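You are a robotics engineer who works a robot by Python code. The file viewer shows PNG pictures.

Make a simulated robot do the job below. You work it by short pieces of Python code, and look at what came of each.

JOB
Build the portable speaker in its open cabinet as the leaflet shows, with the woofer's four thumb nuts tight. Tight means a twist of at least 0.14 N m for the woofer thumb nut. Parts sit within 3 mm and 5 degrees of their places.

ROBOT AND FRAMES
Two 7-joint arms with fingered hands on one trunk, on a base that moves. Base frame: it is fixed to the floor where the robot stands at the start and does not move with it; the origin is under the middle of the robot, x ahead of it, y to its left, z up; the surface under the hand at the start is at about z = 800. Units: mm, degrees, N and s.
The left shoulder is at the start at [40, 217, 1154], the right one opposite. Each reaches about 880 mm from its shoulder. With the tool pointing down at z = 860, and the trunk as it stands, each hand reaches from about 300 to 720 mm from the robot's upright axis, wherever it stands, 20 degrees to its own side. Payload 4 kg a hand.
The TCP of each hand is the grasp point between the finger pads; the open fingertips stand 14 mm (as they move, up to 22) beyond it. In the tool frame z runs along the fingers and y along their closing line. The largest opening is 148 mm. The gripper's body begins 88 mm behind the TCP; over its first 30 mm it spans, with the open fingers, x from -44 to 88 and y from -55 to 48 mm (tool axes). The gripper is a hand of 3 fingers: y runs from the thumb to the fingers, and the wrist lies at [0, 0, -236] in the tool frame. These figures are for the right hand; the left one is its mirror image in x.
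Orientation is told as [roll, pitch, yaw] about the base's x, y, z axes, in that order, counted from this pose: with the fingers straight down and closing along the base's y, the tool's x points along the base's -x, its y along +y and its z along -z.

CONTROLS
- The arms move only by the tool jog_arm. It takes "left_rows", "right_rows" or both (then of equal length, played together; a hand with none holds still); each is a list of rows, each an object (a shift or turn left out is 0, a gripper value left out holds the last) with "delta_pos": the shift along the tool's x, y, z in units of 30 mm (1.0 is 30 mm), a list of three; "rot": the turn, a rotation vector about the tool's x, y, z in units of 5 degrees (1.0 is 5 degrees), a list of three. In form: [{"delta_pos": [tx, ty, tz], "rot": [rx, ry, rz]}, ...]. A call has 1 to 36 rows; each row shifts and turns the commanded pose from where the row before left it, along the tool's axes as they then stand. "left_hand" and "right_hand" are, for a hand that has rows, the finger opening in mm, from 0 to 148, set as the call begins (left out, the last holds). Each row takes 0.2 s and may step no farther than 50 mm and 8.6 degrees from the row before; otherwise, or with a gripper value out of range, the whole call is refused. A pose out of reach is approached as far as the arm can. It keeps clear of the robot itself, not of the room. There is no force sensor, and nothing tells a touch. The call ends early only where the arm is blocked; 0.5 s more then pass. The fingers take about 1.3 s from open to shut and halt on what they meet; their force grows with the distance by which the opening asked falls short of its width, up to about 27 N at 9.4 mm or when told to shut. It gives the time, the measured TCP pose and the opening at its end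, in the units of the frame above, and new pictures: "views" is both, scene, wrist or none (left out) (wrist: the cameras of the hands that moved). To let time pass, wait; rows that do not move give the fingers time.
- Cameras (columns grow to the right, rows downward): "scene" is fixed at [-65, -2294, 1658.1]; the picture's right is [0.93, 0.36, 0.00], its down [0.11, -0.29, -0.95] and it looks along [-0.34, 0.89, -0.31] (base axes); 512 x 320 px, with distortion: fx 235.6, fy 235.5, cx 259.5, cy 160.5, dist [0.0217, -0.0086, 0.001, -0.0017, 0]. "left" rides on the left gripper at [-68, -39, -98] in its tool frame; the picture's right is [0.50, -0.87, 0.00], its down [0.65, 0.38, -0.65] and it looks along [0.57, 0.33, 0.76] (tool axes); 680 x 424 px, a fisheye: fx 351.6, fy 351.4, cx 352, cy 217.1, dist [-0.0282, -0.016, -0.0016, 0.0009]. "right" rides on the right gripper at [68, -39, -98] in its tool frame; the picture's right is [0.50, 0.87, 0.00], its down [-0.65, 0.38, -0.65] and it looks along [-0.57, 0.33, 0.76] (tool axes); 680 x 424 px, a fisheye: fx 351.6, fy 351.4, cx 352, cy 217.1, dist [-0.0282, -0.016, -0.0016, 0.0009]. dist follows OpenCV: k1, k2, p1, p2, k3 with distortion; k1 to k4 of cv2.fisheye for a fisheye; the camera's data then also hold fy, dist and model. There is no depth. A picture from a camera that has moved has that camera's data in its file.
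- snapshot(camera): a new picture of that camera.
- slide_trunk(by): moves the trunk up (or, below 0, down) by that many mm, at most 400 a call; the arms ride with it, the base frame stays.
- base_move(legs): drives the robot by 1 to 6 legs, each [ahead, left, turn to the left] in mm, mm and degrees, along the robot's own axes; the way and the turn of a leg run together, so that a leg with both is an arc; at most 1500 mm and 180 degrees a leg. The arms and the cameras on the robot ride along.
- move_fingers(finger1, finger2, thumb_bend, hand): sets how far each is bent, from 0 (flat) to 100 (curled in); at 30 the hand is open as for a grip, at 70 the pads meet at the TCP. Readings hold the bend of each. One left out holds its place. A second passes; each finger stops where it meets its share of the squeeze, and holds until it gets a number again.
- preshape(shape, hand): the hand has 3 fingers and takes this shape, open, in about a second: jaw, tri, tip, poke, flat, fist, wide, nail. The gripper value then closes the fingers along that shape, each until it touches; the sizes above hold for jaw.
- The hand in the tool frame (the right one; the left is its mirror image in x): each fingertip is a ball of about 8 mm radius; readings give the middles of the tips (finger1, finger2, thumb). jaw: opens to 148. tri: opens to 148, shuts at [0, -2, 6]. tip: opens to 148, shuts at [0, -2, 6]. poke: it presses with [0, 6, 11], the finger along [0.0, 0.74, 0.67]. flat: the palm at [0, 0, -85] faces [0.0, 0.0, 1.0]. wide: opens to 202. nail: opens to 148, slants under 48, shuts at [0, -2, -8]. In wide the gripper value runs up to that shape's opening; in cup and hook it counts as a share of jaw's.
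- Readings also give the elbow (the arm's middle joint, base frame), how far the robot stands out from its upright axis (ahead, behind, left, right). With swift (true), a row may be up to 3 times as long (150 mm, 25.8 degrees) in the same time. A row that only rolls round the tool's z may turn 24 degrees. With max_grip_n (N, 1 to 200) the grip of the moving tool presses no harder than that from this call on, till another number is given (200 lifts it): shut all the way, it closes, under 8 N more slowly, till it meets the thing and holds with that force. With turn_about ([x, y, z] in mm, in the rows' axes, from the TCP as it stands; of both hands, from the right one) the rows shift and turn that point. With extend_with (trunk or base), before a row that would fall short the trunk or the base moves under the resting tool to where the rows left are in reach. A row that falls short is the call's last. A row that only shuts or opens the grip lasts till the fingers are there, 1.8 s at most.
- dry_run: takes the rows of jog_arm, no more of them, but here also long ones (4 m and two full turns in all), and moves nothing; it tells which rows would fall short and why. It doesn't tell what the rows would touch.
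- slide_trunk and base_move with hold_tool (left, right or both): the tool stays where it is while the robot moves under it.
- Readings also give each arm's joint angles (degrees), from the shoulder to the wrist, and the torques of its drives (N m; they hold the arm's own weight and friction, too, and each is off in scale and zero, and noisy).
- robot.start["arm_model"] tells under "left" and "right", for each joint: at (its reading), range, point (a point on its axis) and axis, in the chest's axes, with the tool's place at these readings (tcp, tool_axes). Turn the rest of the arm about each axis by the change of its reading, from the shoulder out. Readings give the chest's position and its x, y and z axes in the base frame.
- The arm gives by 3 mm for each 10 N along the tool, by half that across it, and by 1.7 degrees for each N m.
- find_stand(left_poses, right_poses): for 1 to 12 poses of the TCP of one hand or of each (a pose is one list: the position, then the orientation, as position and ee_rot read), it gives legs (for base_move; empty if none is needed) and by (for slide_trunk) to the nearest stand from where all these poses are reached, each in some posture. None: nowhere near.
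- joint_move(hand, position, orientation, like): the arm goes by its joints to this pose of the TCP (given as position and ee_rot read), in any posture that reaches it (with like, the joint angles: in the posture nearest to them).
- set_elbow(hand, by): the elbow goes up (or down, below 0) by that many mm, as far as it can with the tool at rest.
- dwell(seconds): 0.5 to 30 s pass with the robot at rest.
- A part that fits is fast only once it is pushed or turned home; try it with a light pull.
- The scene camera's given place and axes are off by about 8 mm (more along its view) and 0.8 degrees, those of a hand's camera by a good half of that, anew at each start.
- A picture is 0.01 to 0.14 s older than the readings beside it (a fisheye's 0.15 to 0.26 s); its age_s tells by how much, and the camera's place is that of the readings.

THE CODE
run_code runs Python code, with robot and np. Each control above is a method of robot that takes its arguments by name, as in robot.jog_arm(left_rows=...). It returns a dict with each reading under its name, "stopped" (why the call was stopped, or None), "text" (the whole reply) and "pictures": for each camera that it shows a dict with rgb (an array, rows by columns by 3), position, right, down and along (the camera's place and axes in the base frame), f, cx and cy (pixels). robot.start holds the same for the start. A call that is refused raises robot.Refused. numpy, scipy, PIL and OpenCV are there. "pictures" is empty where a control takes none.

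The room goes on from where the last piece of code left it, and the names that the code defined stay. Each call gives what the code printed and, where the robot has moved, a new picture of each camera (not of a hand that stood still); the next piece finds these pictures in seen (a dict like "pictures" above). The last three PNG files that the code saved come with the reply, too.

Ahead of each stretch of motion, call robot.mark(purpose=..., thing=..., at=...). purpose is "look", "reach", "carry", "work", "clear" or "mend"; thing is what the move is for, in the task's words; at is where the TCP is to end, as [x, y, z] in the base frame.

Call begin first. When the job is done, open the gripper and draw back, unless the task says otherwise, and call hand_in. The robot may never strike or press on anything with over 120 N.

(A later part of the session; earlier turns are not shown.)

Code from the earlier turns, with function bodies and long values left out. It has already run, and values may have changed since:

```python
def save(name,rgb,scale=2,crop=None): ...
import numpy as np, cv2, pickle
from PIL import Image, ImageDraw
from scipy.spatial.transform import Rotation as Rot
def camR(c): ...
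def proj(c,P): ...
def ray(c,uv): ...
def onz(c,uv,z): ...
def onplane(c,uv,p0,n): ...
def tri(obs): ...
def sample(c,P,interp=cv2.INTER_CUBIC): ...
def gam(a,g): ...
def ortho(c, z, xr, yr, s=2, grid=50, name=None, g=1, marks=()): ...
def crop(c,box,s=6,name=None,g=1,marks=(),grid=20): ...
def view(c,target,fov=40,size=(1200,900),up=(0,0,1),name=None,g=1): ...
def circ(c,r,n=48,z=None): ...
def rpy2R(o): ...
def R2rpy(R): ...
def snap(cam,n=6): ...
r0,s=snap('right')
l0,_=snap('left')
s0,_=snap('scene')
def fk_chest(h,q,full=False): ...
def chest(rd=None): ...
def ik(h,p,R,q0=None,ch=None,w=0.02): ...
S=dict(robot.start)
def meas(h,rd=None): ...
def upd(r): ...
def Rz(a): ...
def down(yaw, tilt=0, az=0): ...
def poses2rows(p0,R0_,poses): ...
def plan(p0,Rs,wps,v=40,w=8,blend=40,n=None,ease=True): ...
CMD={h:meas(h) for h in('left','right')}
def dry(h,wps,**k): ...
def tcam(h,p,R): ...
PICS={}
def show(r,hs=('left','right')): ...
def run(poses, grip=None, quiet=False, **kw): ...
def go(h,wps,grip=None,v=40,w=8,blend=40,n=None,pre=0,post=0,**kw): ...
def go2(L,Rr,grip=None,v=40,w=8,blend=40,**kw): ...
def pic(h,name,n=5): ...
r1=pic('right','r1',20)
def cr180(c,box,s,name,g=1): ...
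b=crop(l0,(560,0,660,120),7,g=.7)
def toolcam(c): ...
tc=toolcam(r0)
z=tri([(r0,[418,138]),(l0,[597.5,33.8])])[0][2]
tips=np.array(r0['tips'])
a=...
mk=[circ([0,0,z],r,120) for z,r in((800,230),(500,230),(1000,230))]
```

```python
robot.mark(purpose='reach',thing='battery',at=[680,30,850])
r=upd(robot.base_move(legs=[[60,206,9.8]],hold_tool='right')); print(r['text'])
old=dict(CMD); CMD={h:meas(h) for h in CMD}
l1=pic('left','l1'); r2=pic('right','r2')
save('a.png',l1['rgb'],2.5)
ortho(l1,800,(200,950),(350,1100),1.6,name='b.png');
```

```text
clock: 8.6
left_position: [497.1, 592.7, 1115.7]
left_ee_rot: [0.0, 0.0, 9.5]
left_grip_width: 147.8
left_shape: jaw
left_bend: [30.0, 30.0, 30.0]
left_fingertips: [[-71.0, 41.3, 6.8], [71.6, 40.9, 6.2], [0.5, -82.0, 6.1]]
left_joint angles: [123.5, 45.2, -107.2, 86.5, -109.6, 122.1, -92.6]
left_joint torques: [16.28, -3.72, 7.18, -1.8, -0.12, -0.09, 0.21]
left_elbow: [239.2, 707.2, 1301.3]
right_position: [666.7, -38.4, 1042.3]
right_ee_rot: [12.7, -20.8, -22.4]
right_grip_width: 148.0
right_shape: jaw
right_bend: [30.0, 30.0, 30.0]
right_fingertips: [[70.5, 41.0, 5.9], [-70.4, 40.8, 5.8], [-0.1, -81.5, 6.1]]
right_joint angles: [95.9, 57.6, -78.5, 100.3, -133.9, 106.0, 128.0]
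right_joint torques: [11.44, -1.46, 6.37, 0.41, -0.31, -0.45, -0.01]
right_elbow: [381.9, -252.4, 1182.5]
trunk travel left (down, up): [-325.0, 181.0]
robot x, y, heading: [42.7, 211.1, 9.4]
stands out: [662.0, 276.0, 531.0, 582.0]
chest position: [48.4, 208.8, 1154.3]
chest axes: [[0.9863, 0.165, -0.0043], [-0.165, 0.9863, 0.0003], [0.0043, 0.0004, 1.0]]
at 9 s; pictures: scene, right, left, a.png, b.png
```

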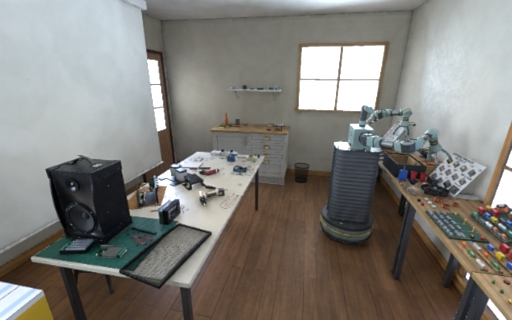

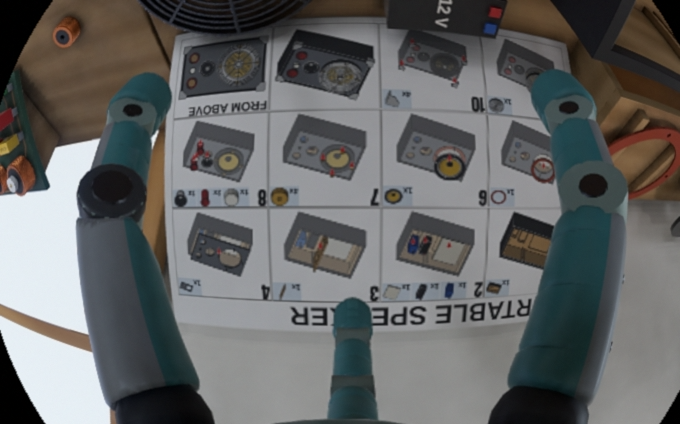

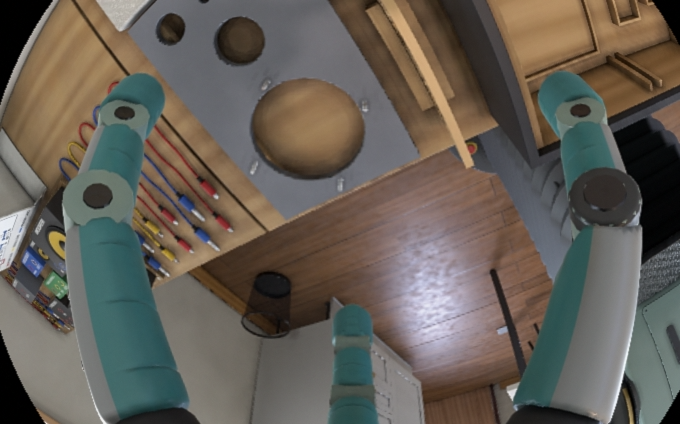

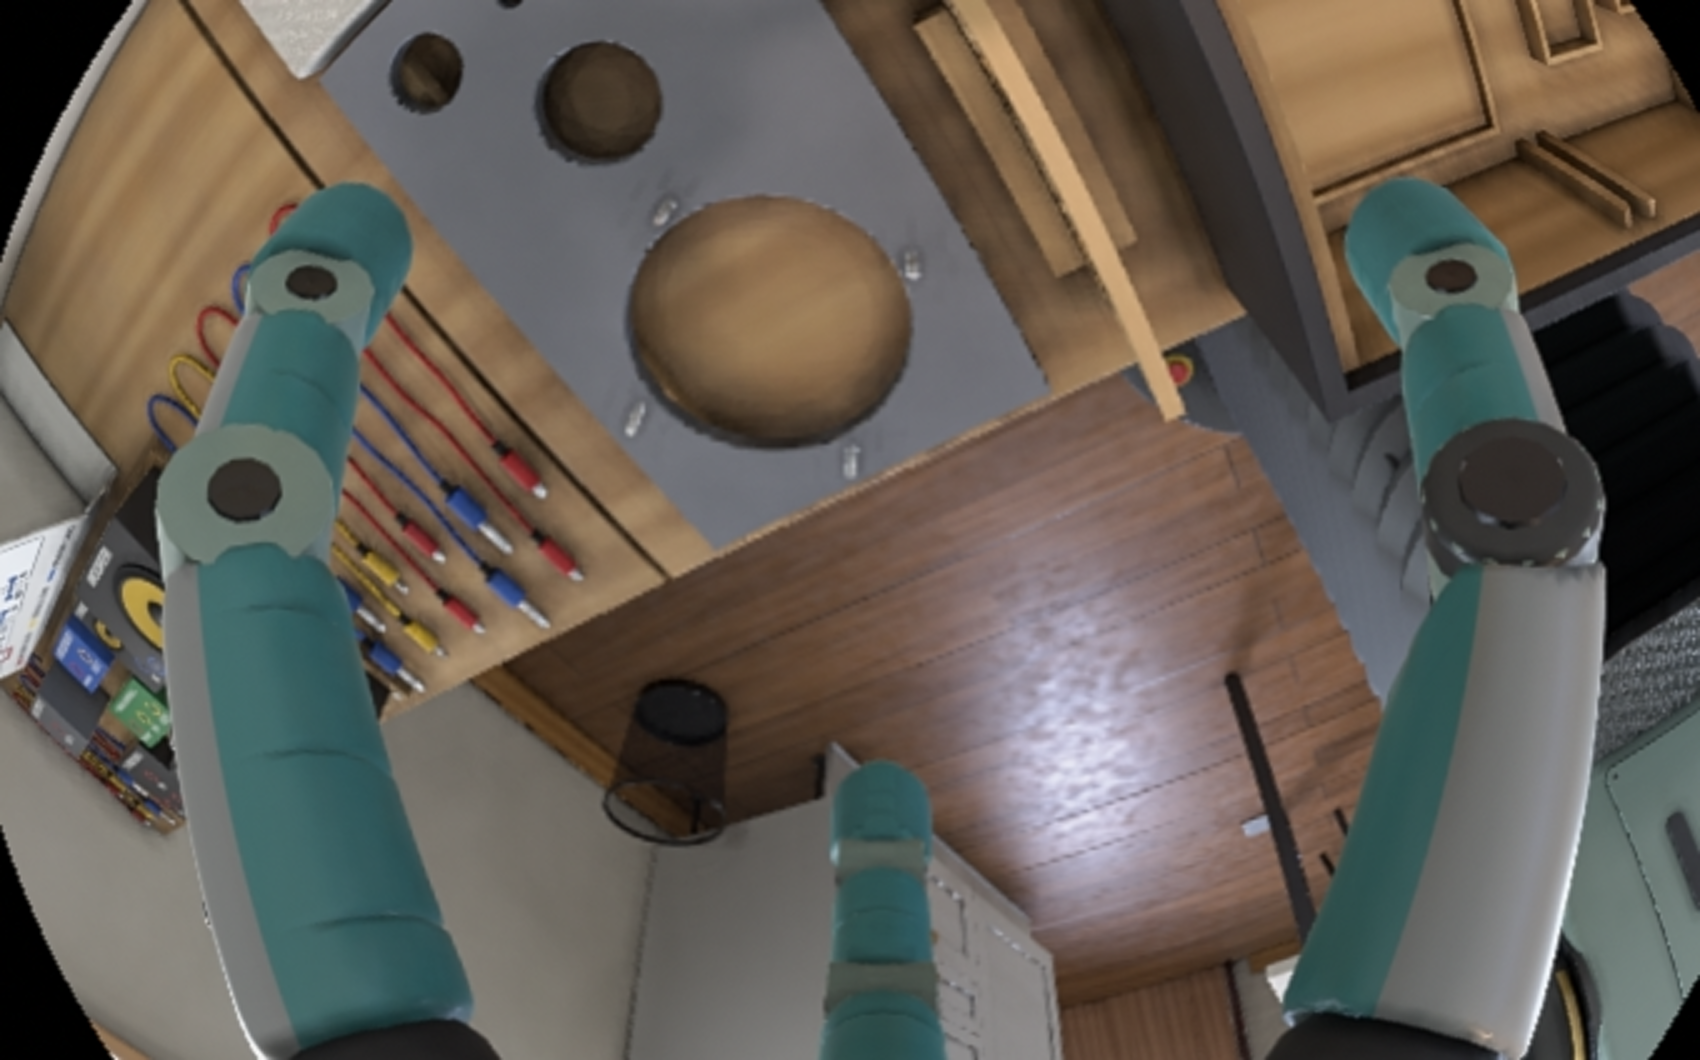

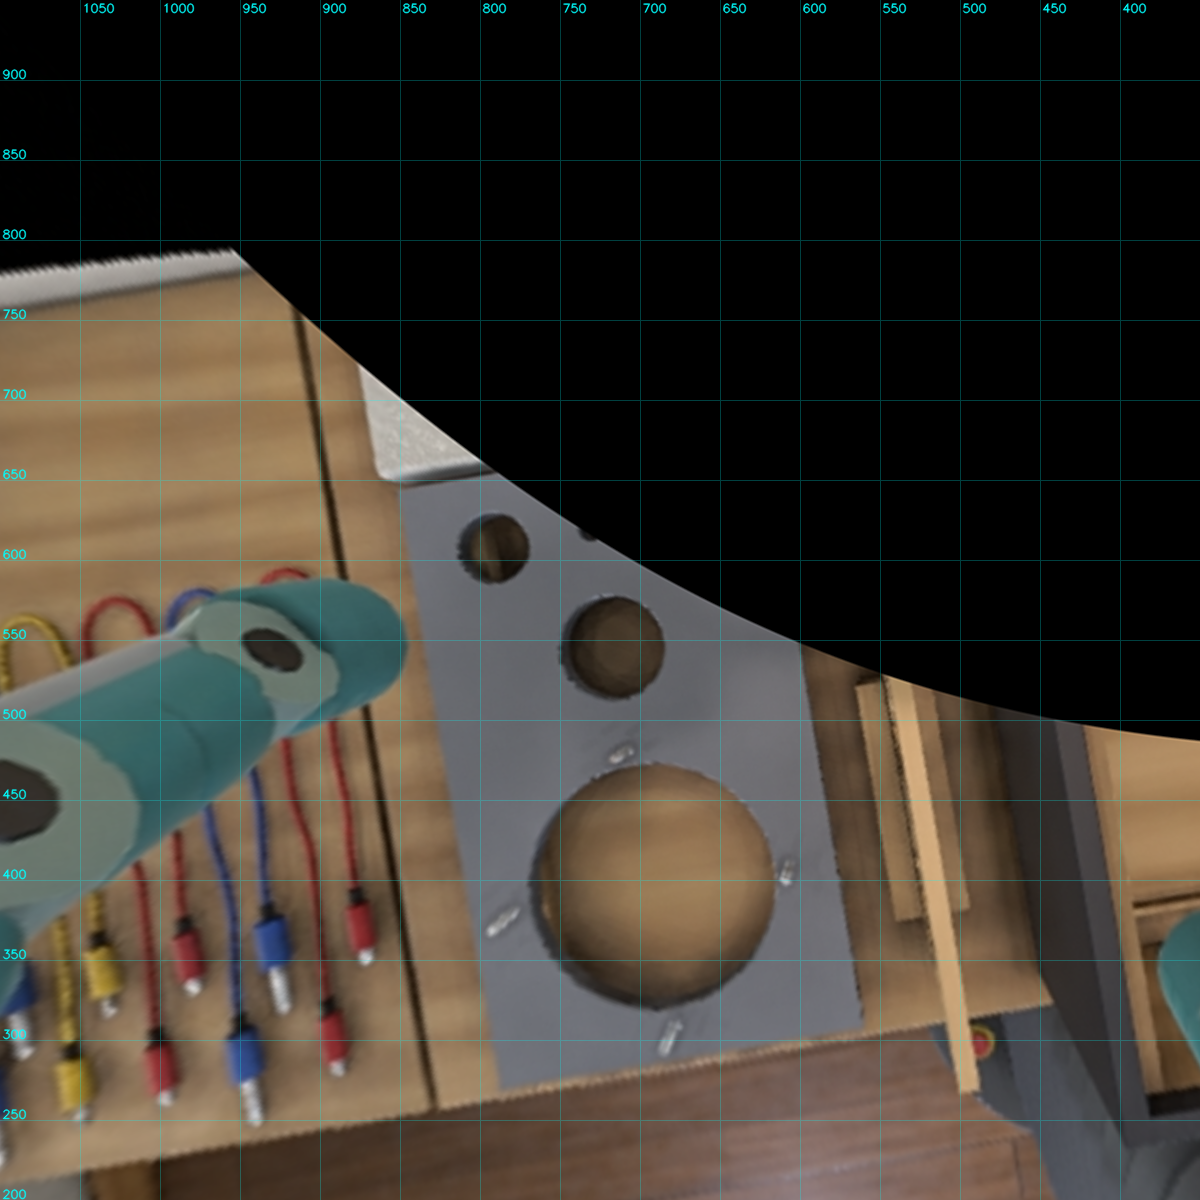

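```python
lib4=r'''
FR=Rz(9.6)   # work frame -> base
def meas(h,rd=None):
    rd=rd or S
    return FR.T@np.array(rd[h+'_position'],float),FR.T@rpy2R(rd[h+'_ee_rot'])
def chest(rd=None):
    rd=rd or S
    return FR.T@np.array(rd['chest position']),FR.T@np.array(rd['chest axes']).T
MOUNT={h:np.zeros(6) for h in('left','right','scene')}
def campose(c,m,d=None):
    # m: mount offset (camera axes: mm, deg); d: pose noise about the TCP (work frame)
    o=FR.T@c['raw']['position']; Rc=FR.T@camR(c['raw'])
    o=o+Rc@m[:3]; Rc=Rc@Rot.from_rotvec(np.radians(m[3:])).as_matrix()
    if d is not None and 'tcp' in c:
        p=c['tcp'][0]; Q=Rot.from_rotvec(np.radians(d[3:])).as_matrix(); o=p+d[:3]+Q@(o-p); Rc=Q@Rc
    return o,Rc
def fixcam(c,m=None,d=None,inplace=True):
    o,Rc=campose(c,MOUNT[c['hand']] if m is None else m,c.get('d') if d is None else d)
    if not inplace: c=dict(c)
    c['position']=o; c['right'],c['down'],c['along']=Rc.T
    return c
def mark(purpose,thing,at): robot.mark(purpose=purpose,thing=thing,at=np.round(FR@np.array(at,float),0).tolist())
def tcam(h,p,R):
    c=fixcam(PICS[h[0]+'0'],d=np.zeros(6),inplace=False); p0,Q0=c['tcp']
    M=R@Q0.T; c['position']=p+M@(c['position']-p0)
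    for k in('right','down','along'): c[k]=M@c[k]
    c['tcp']=(p,R)
    return c
def show(r,hs=('left','right')):
    if r.get('stopped'): print('STOPPED:',r['stopped'])
    for h in hs:
        p,R=meas(h); e=p-CMD[h][0]; er=np.degrees(Rot.from_matrix(R@CMD[h][1].T).as_rotvec())
        print(h,p.round(1),R2rpy(R).round(1),'err',e.round(1),er.round(1),'w',S[h+'_grip_width'],'bend',S[h+'_bend'],'tips',S[h+'_fingertips'],'\n  q',S[h+'_joint angles'],'tq',S[h+'_joint torques'])
    print('clock',S['clock'],'chest',chest()[0].round(1))
def tipsW(h):
    p,R=meas(h); return p+np.array(S[h+'_fingertips'])@R.T
def toolcam(c):
    p,R=c['tcp']; d=fixcam(c,d=np.zeros(6),inplace=False); d['position']=R.T@(d['position']-p)
    for k in('right','down','along'): d[k]=R.T@d[k]
    return d
def boxl(c,yaw,a,b,z0,z1):
    Q=Rz(yaw); k=np.array([[1,1],[1,-1],[-1,-1],[-1,1],[1,1]])*[a/2,b/2]
    out=[]
    def seg(p,q): return np.linspace(p,q,12)
    B=[np.r_[c[:2],0]+Q@[x,y,0] for x,y in k]
    for i in range(4):
        out.append(seg(B[i]+[0,0,z1],B[i+1]+[0,0,z1]))
        if z0!=z1: out+= [seg(B[i]+[0,0,z0],B[i+1]+[0,0,z0]),seg(B[i]+[0,0,z0],B[i]+[0,0,z1])]
    return out
def hcat(ims,name):
    H=max(i.shape[0] for i in ims); Image.fromarray(np.hstack([np.pad(i,((0,H-i.shape[0]),(0,4),(0,0))) for i in ims])).save(name)
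def around(c,P,half=40,s=6,**k):
    u,v=proj(c,P); return crop(c,(int(u-half),int(v-half),int(u+half),int(v+half)),s,**k)
'''
open('lib4.py','w').write(lib4); exec(lib4)
for c in PICS.values():
    if 'tcp' in c: c['tcp']=(FR.T@c['tcp'][0],FR.T@c['tcp'][1])
    fixcam(c)
CMD={h:meas(h) for h in CMD}; print(CMD, chest())
hcat([crop(r0,(265,190,385,280),7,g=.55),crop(r1,(370,0,520,50),6,g=.55)],'a.png')
ortho(r0,800,(370,780),(-400,50),3,name='b.png',g=.7,grid=20);
```

```text
{'left': (array([ 588.98246621,  501.49910718, 1115.7       ]), array([[-0.99999848,  0.00174533,  0.        ],
       [ 0.00174533,  0.99999848,  0.        ],
       [ 0.        ,  0.        , -1.        ]])), 'right': (array([ 650.95963804, -149.04697126, 1042.3       ]), array([[-0.79277714,  0.45074835,  0.4102808 ],
       [ 0.49538213,  0.86867044,  0.002866  ],
       [-0.35510696,  0.20551788, -0.91195474]]))} (array([  82.54352251,  197.8043652 , 1154.3       ]), array([[ 1.00000473e+00,  1.79466877e-03,  4.30649046e-03],
       [-1.79466877e-03,  1.00000473e+00, -3.22707196e-04],
       [-4.30000000e-03,  3.00000000e-04,  1.00000000e+00]]))
at 9 s; pictures: a.png, b.png
```

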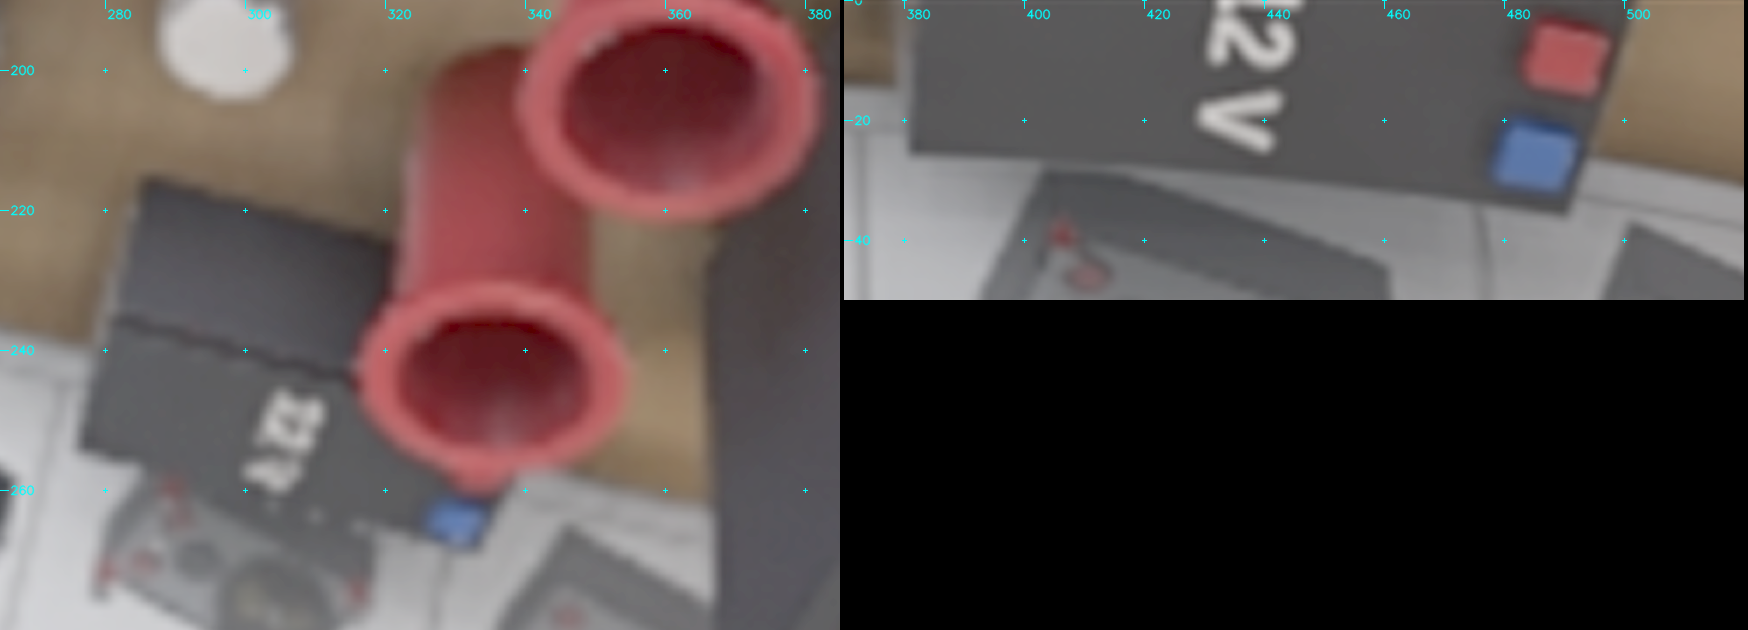

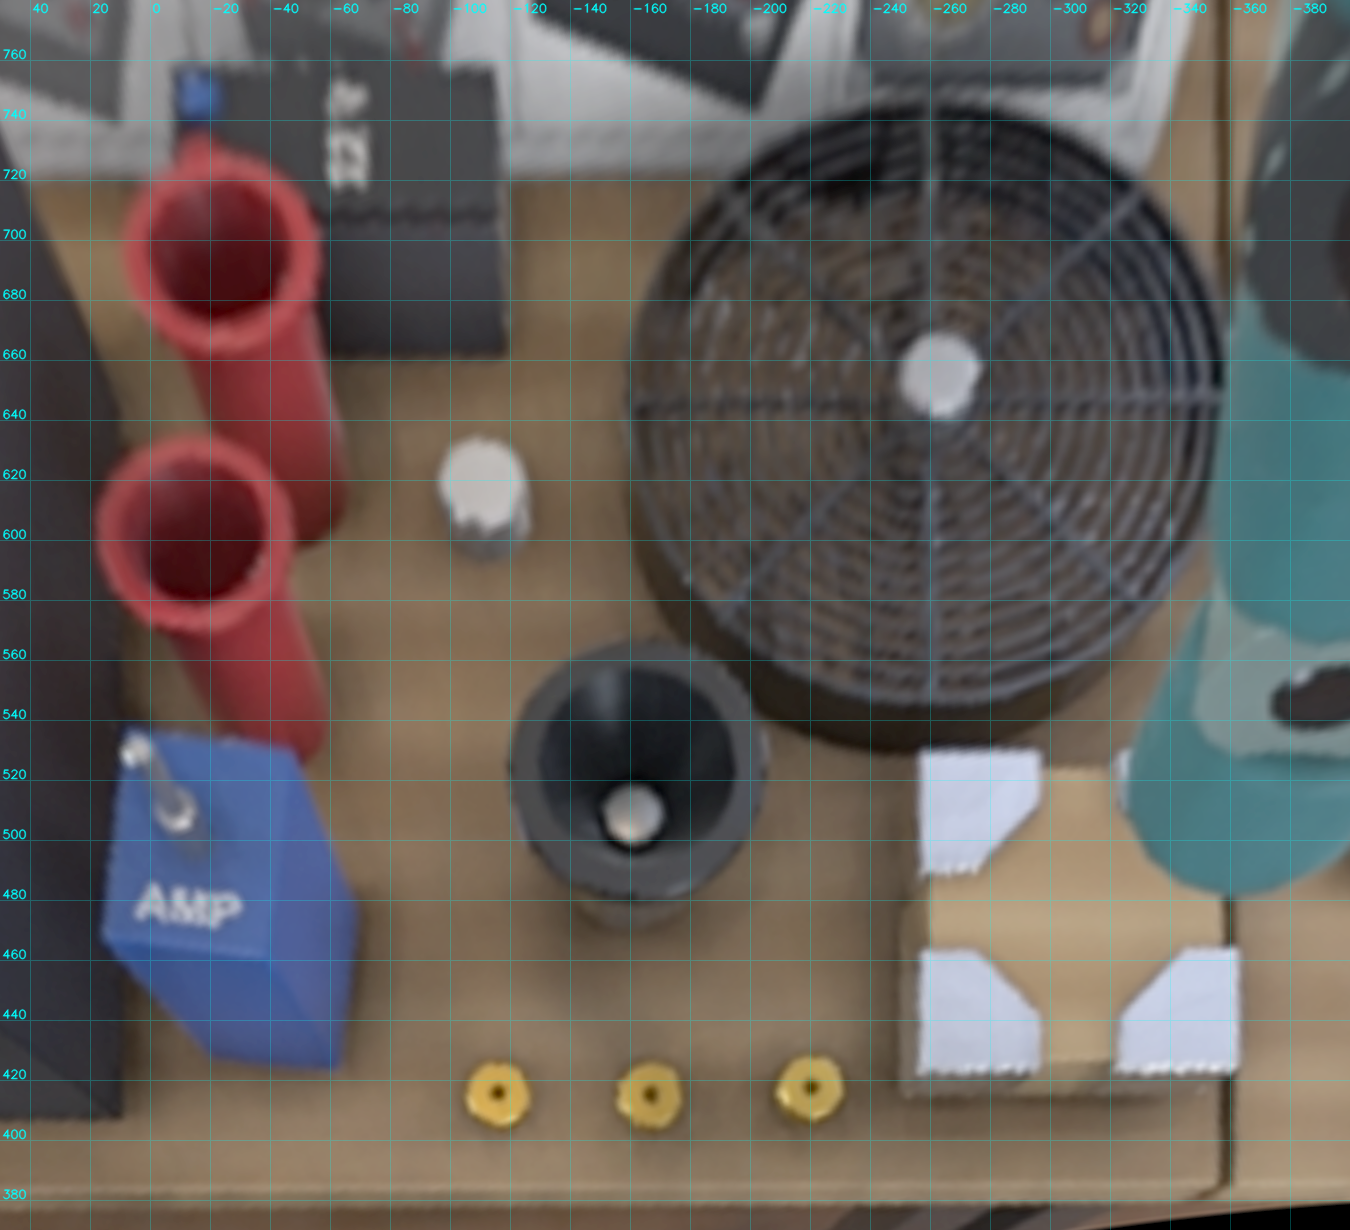

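```python
print(tri([(r0,[276.3,254.3]),(r1,[381,25.5])]),tri([(r0,[333.3,268.7]),(r1,[490.3,35.7])]))
wp=[([673,-72,935],down(90))]
r=dry('right',wp+[([673,-72,845],None)])
if 'every row' in r['text']:
    mark('reach','battery',[673,-72,845])
    go('right',wp,grip=80)
    r3=pic('right','r3')
    save('a.png',r3['rgb'],2.5)
    ortho(r3,850,(560,760),(-180,40),5,name='b.png',g=.7,grid=20)
```

```text
(array([ 710.64924443, -119.53857696,  841.12864344]), array([-1.5, -0.6,  0.8,  0.1])) (array([709.04618603, -22.08960908, 842.17387394]), array([-0.3, -0.4,  0.2,  0.2]))
20 rows: every row is in reach
right fingertips at the last pose, as now bent (base frame): [[646.0, -34.0, 839.0], [623.0, 106.0, 838.0], [756.0, 56.0, 838.0]]
right [673.5 -71.6 934. ] [-0.   0.3 89.9] err [ 0.5  0.4 -1. ] [-0.3  0.  -0.1] w 79.9 bend [49.0, 49.0, 48.0] tips [[40.8, 23.7, 5.5], [-40.9, 24.0, 6.0], [0.1, -49.1, 5.2]] 
  q [97.5, 36.4, -100.4, 73.7, -115.3, 103.7, 4.0] tq [15.38, -1.45, 6.55, -0.35, -0.13, -0.15, 0.09]
clock 13.3 chest [  83.8  198.8 1154.1]
at 13 s; pictures: scene, right, a.png, b.png
```

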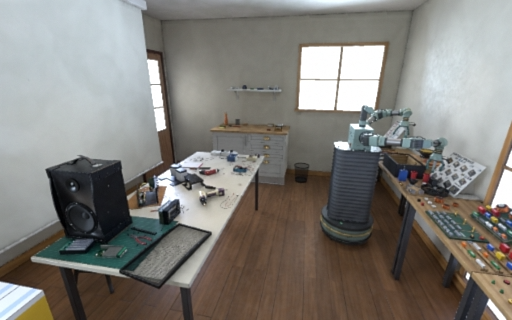

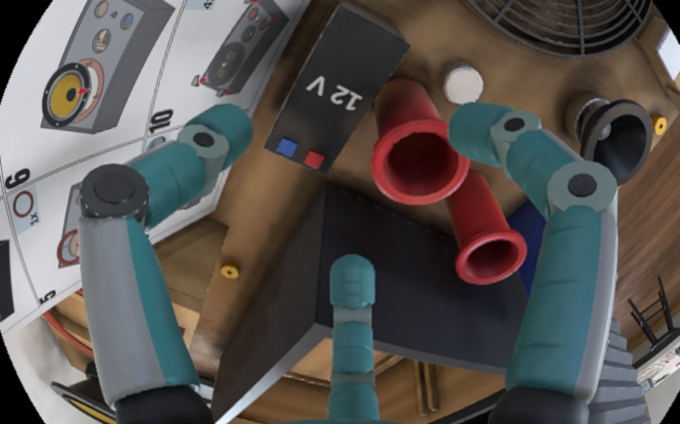

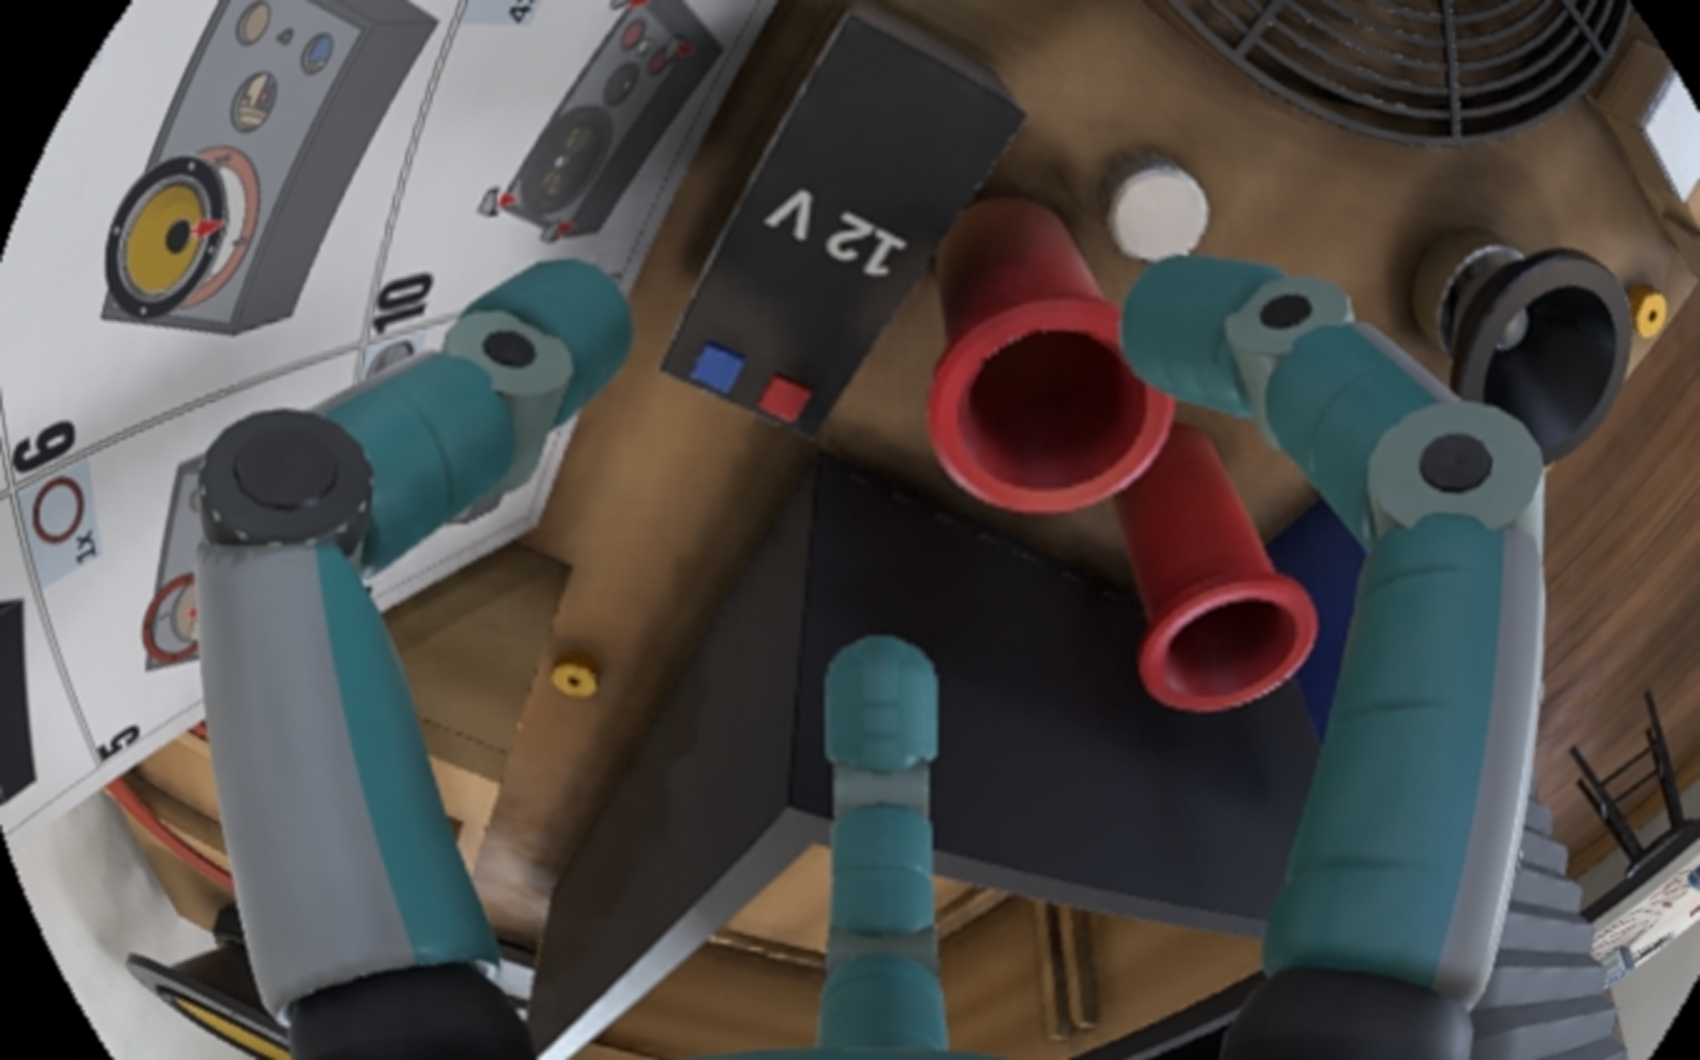

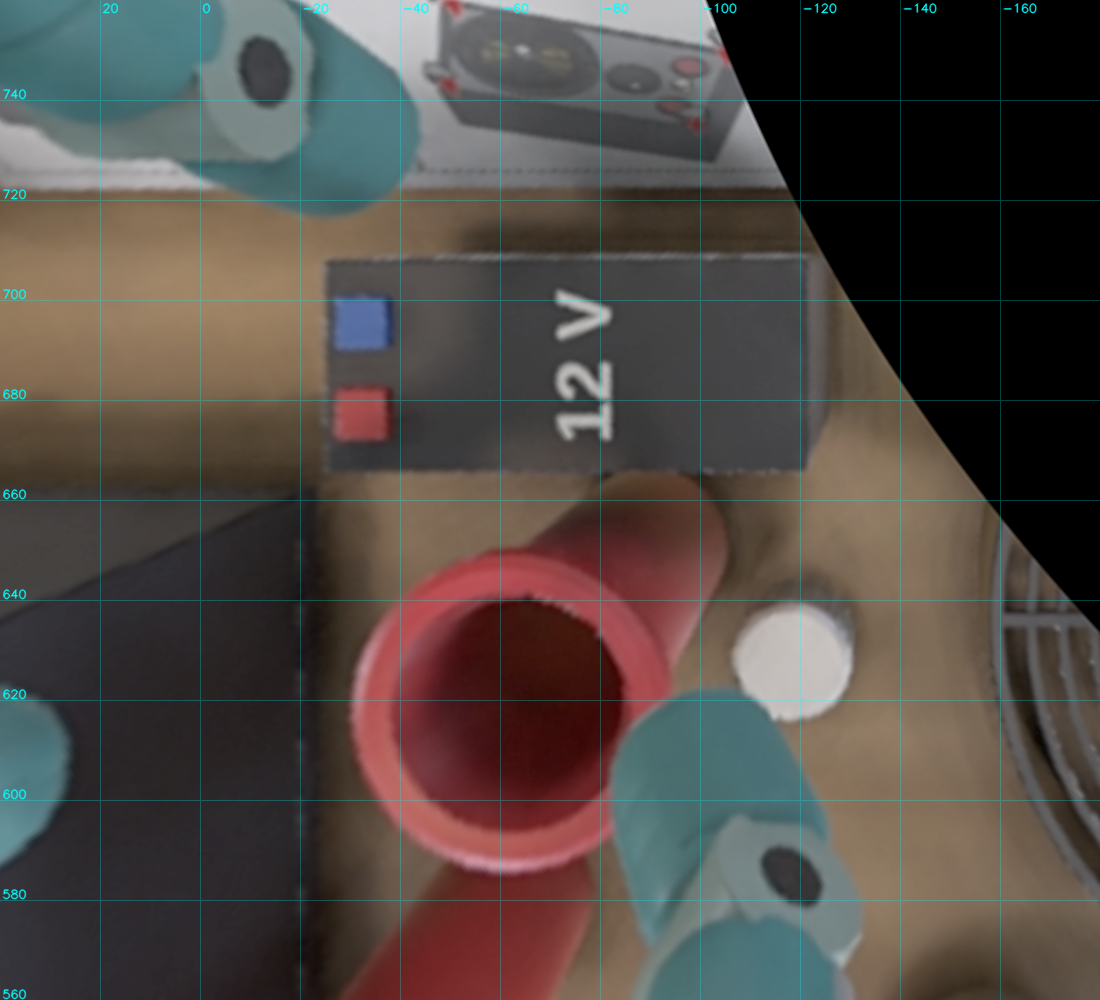

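```python
crop(r3,(200,0,540,345),4,name='a.png',g=.55)
crop(r0,(220,30,560,345),4,name='b.png',g=.55)
crop(r1,(380,0,680,130),5,name='c.png',g=.5);
```

```text
at 13 s; pictures: a.png, b.png, c.png
```

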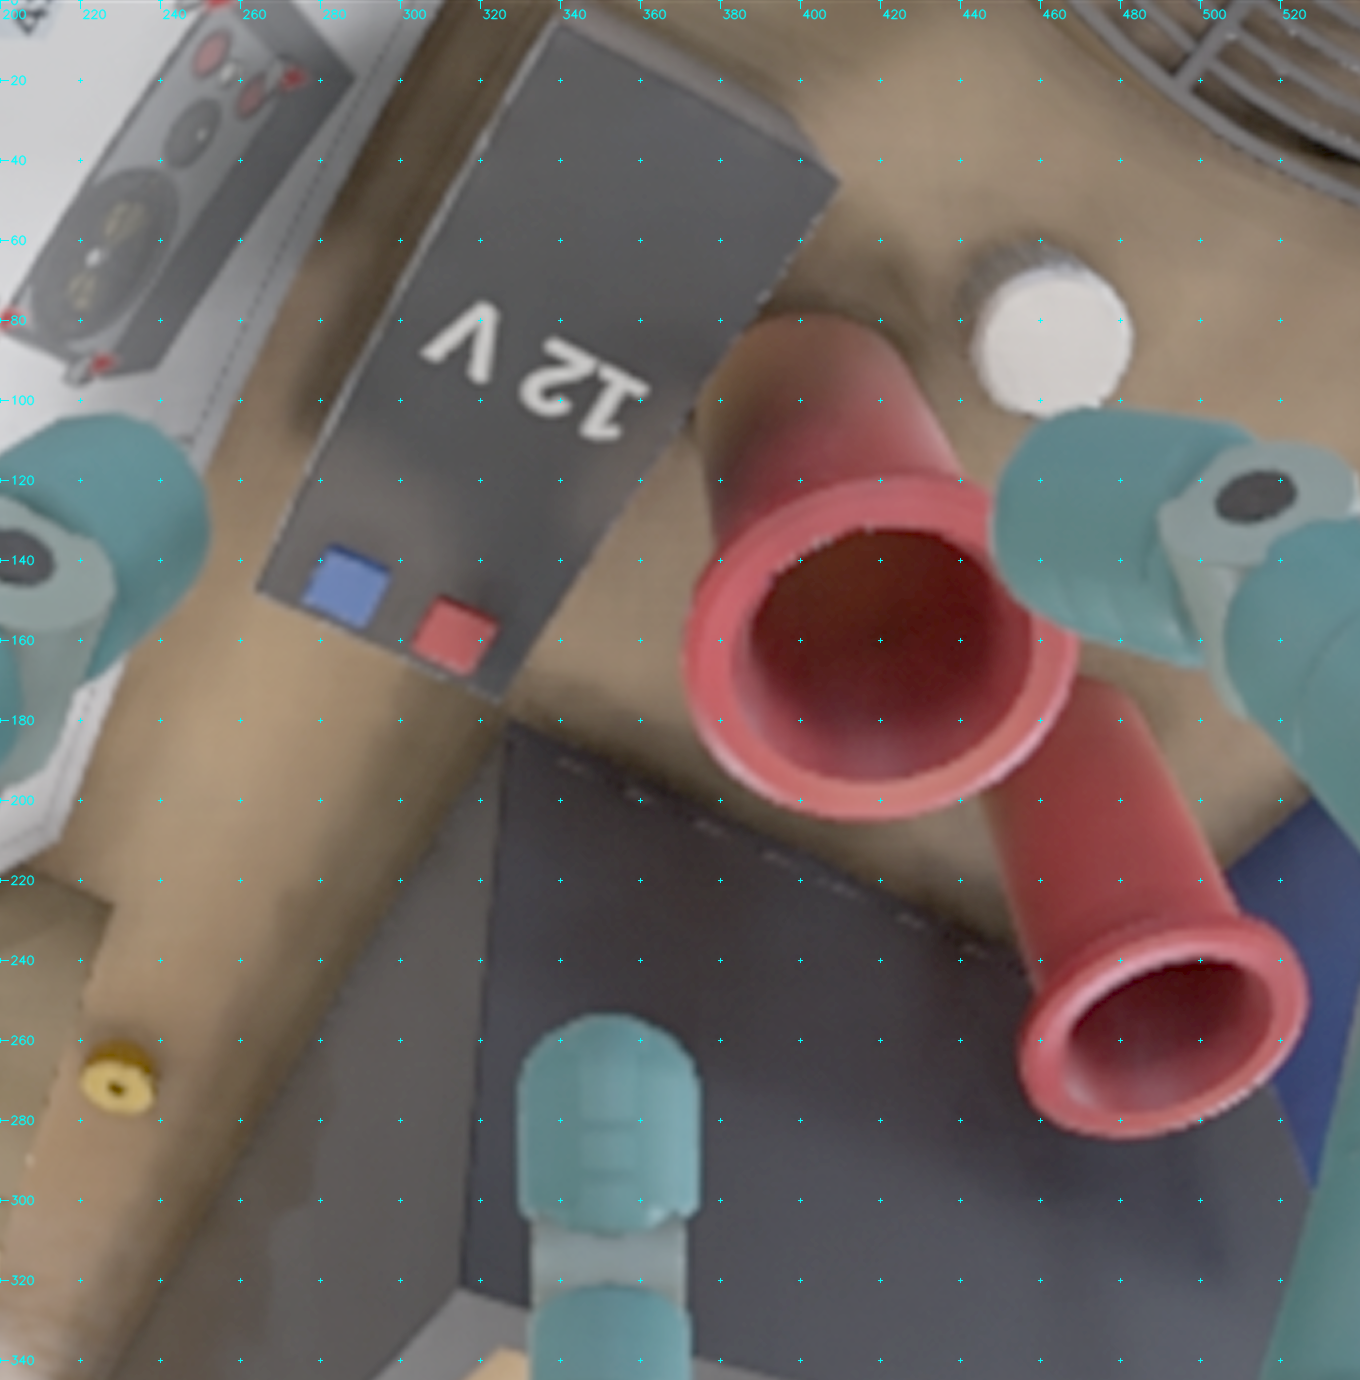

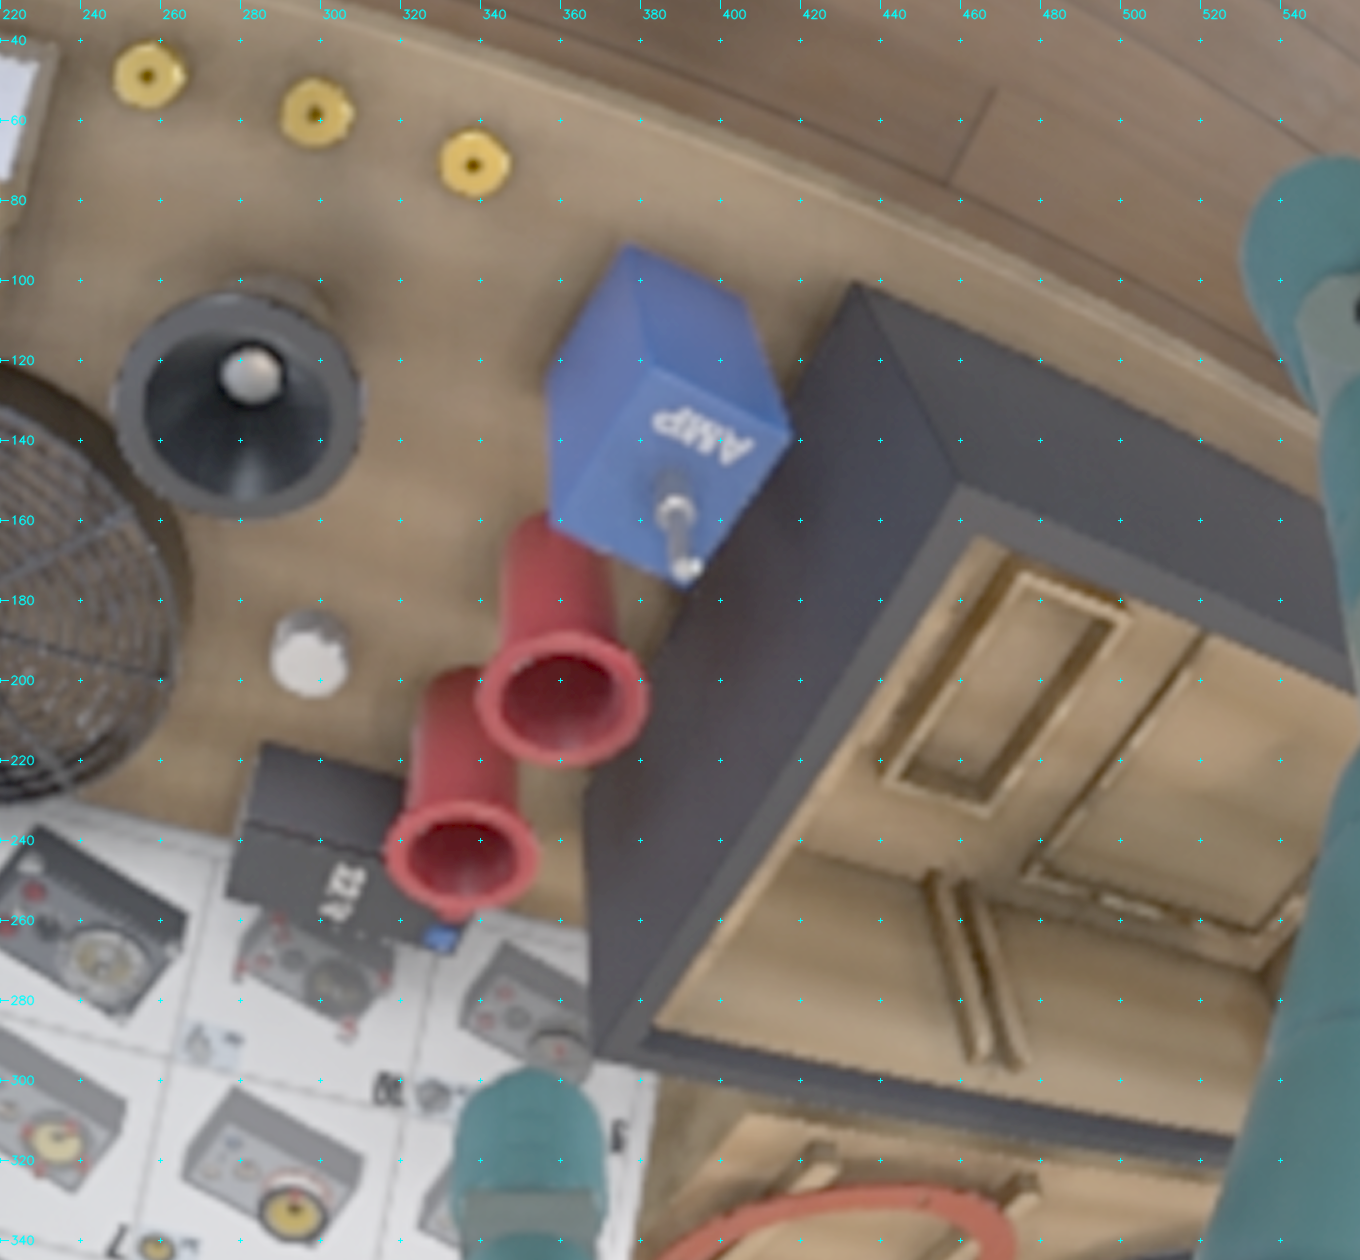

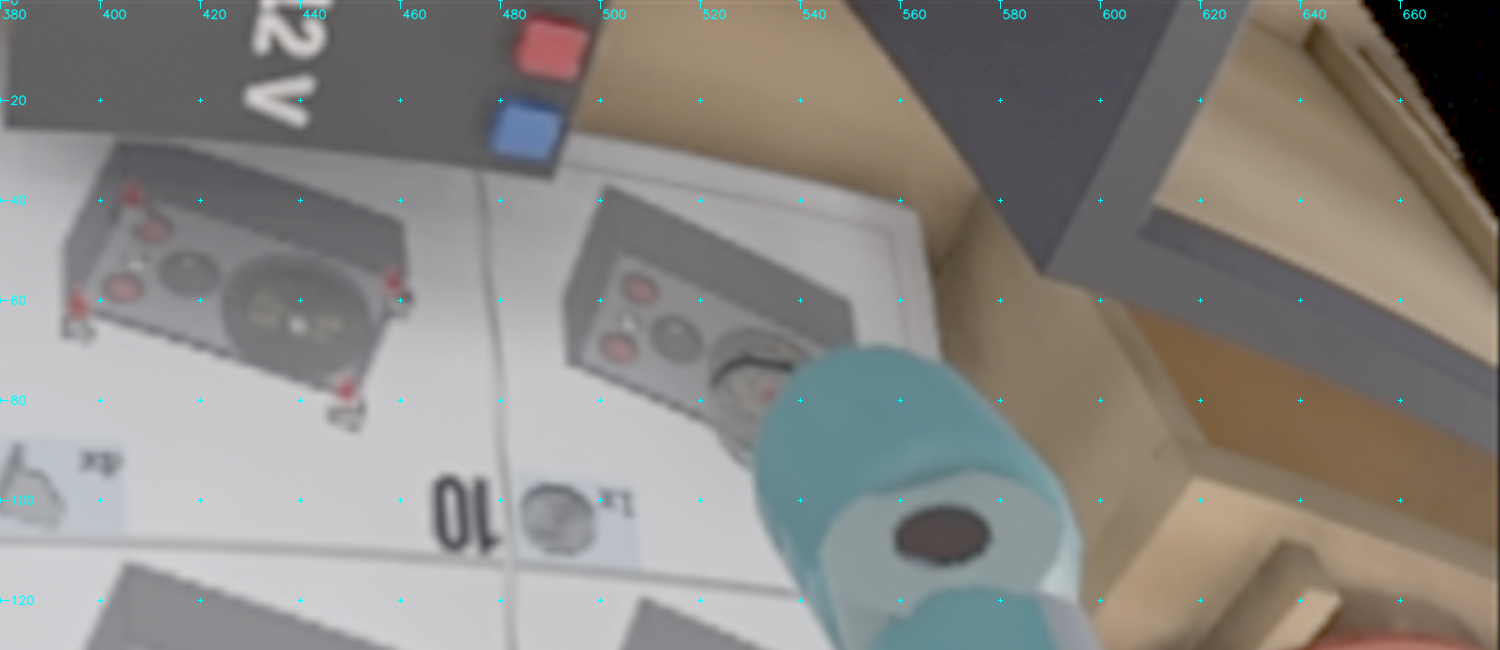

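```python
crop(l0,(130,0,630,280),3.2,name='a.png',g=.6)
crop(l1,(400,0,680,200),5,name='b.png',g=.6)
crop(l0,(100,130,320,310),6,name='c.png',g=.7);
```

```text
at 13 s; pictures: a.png, b.png, c.png
```

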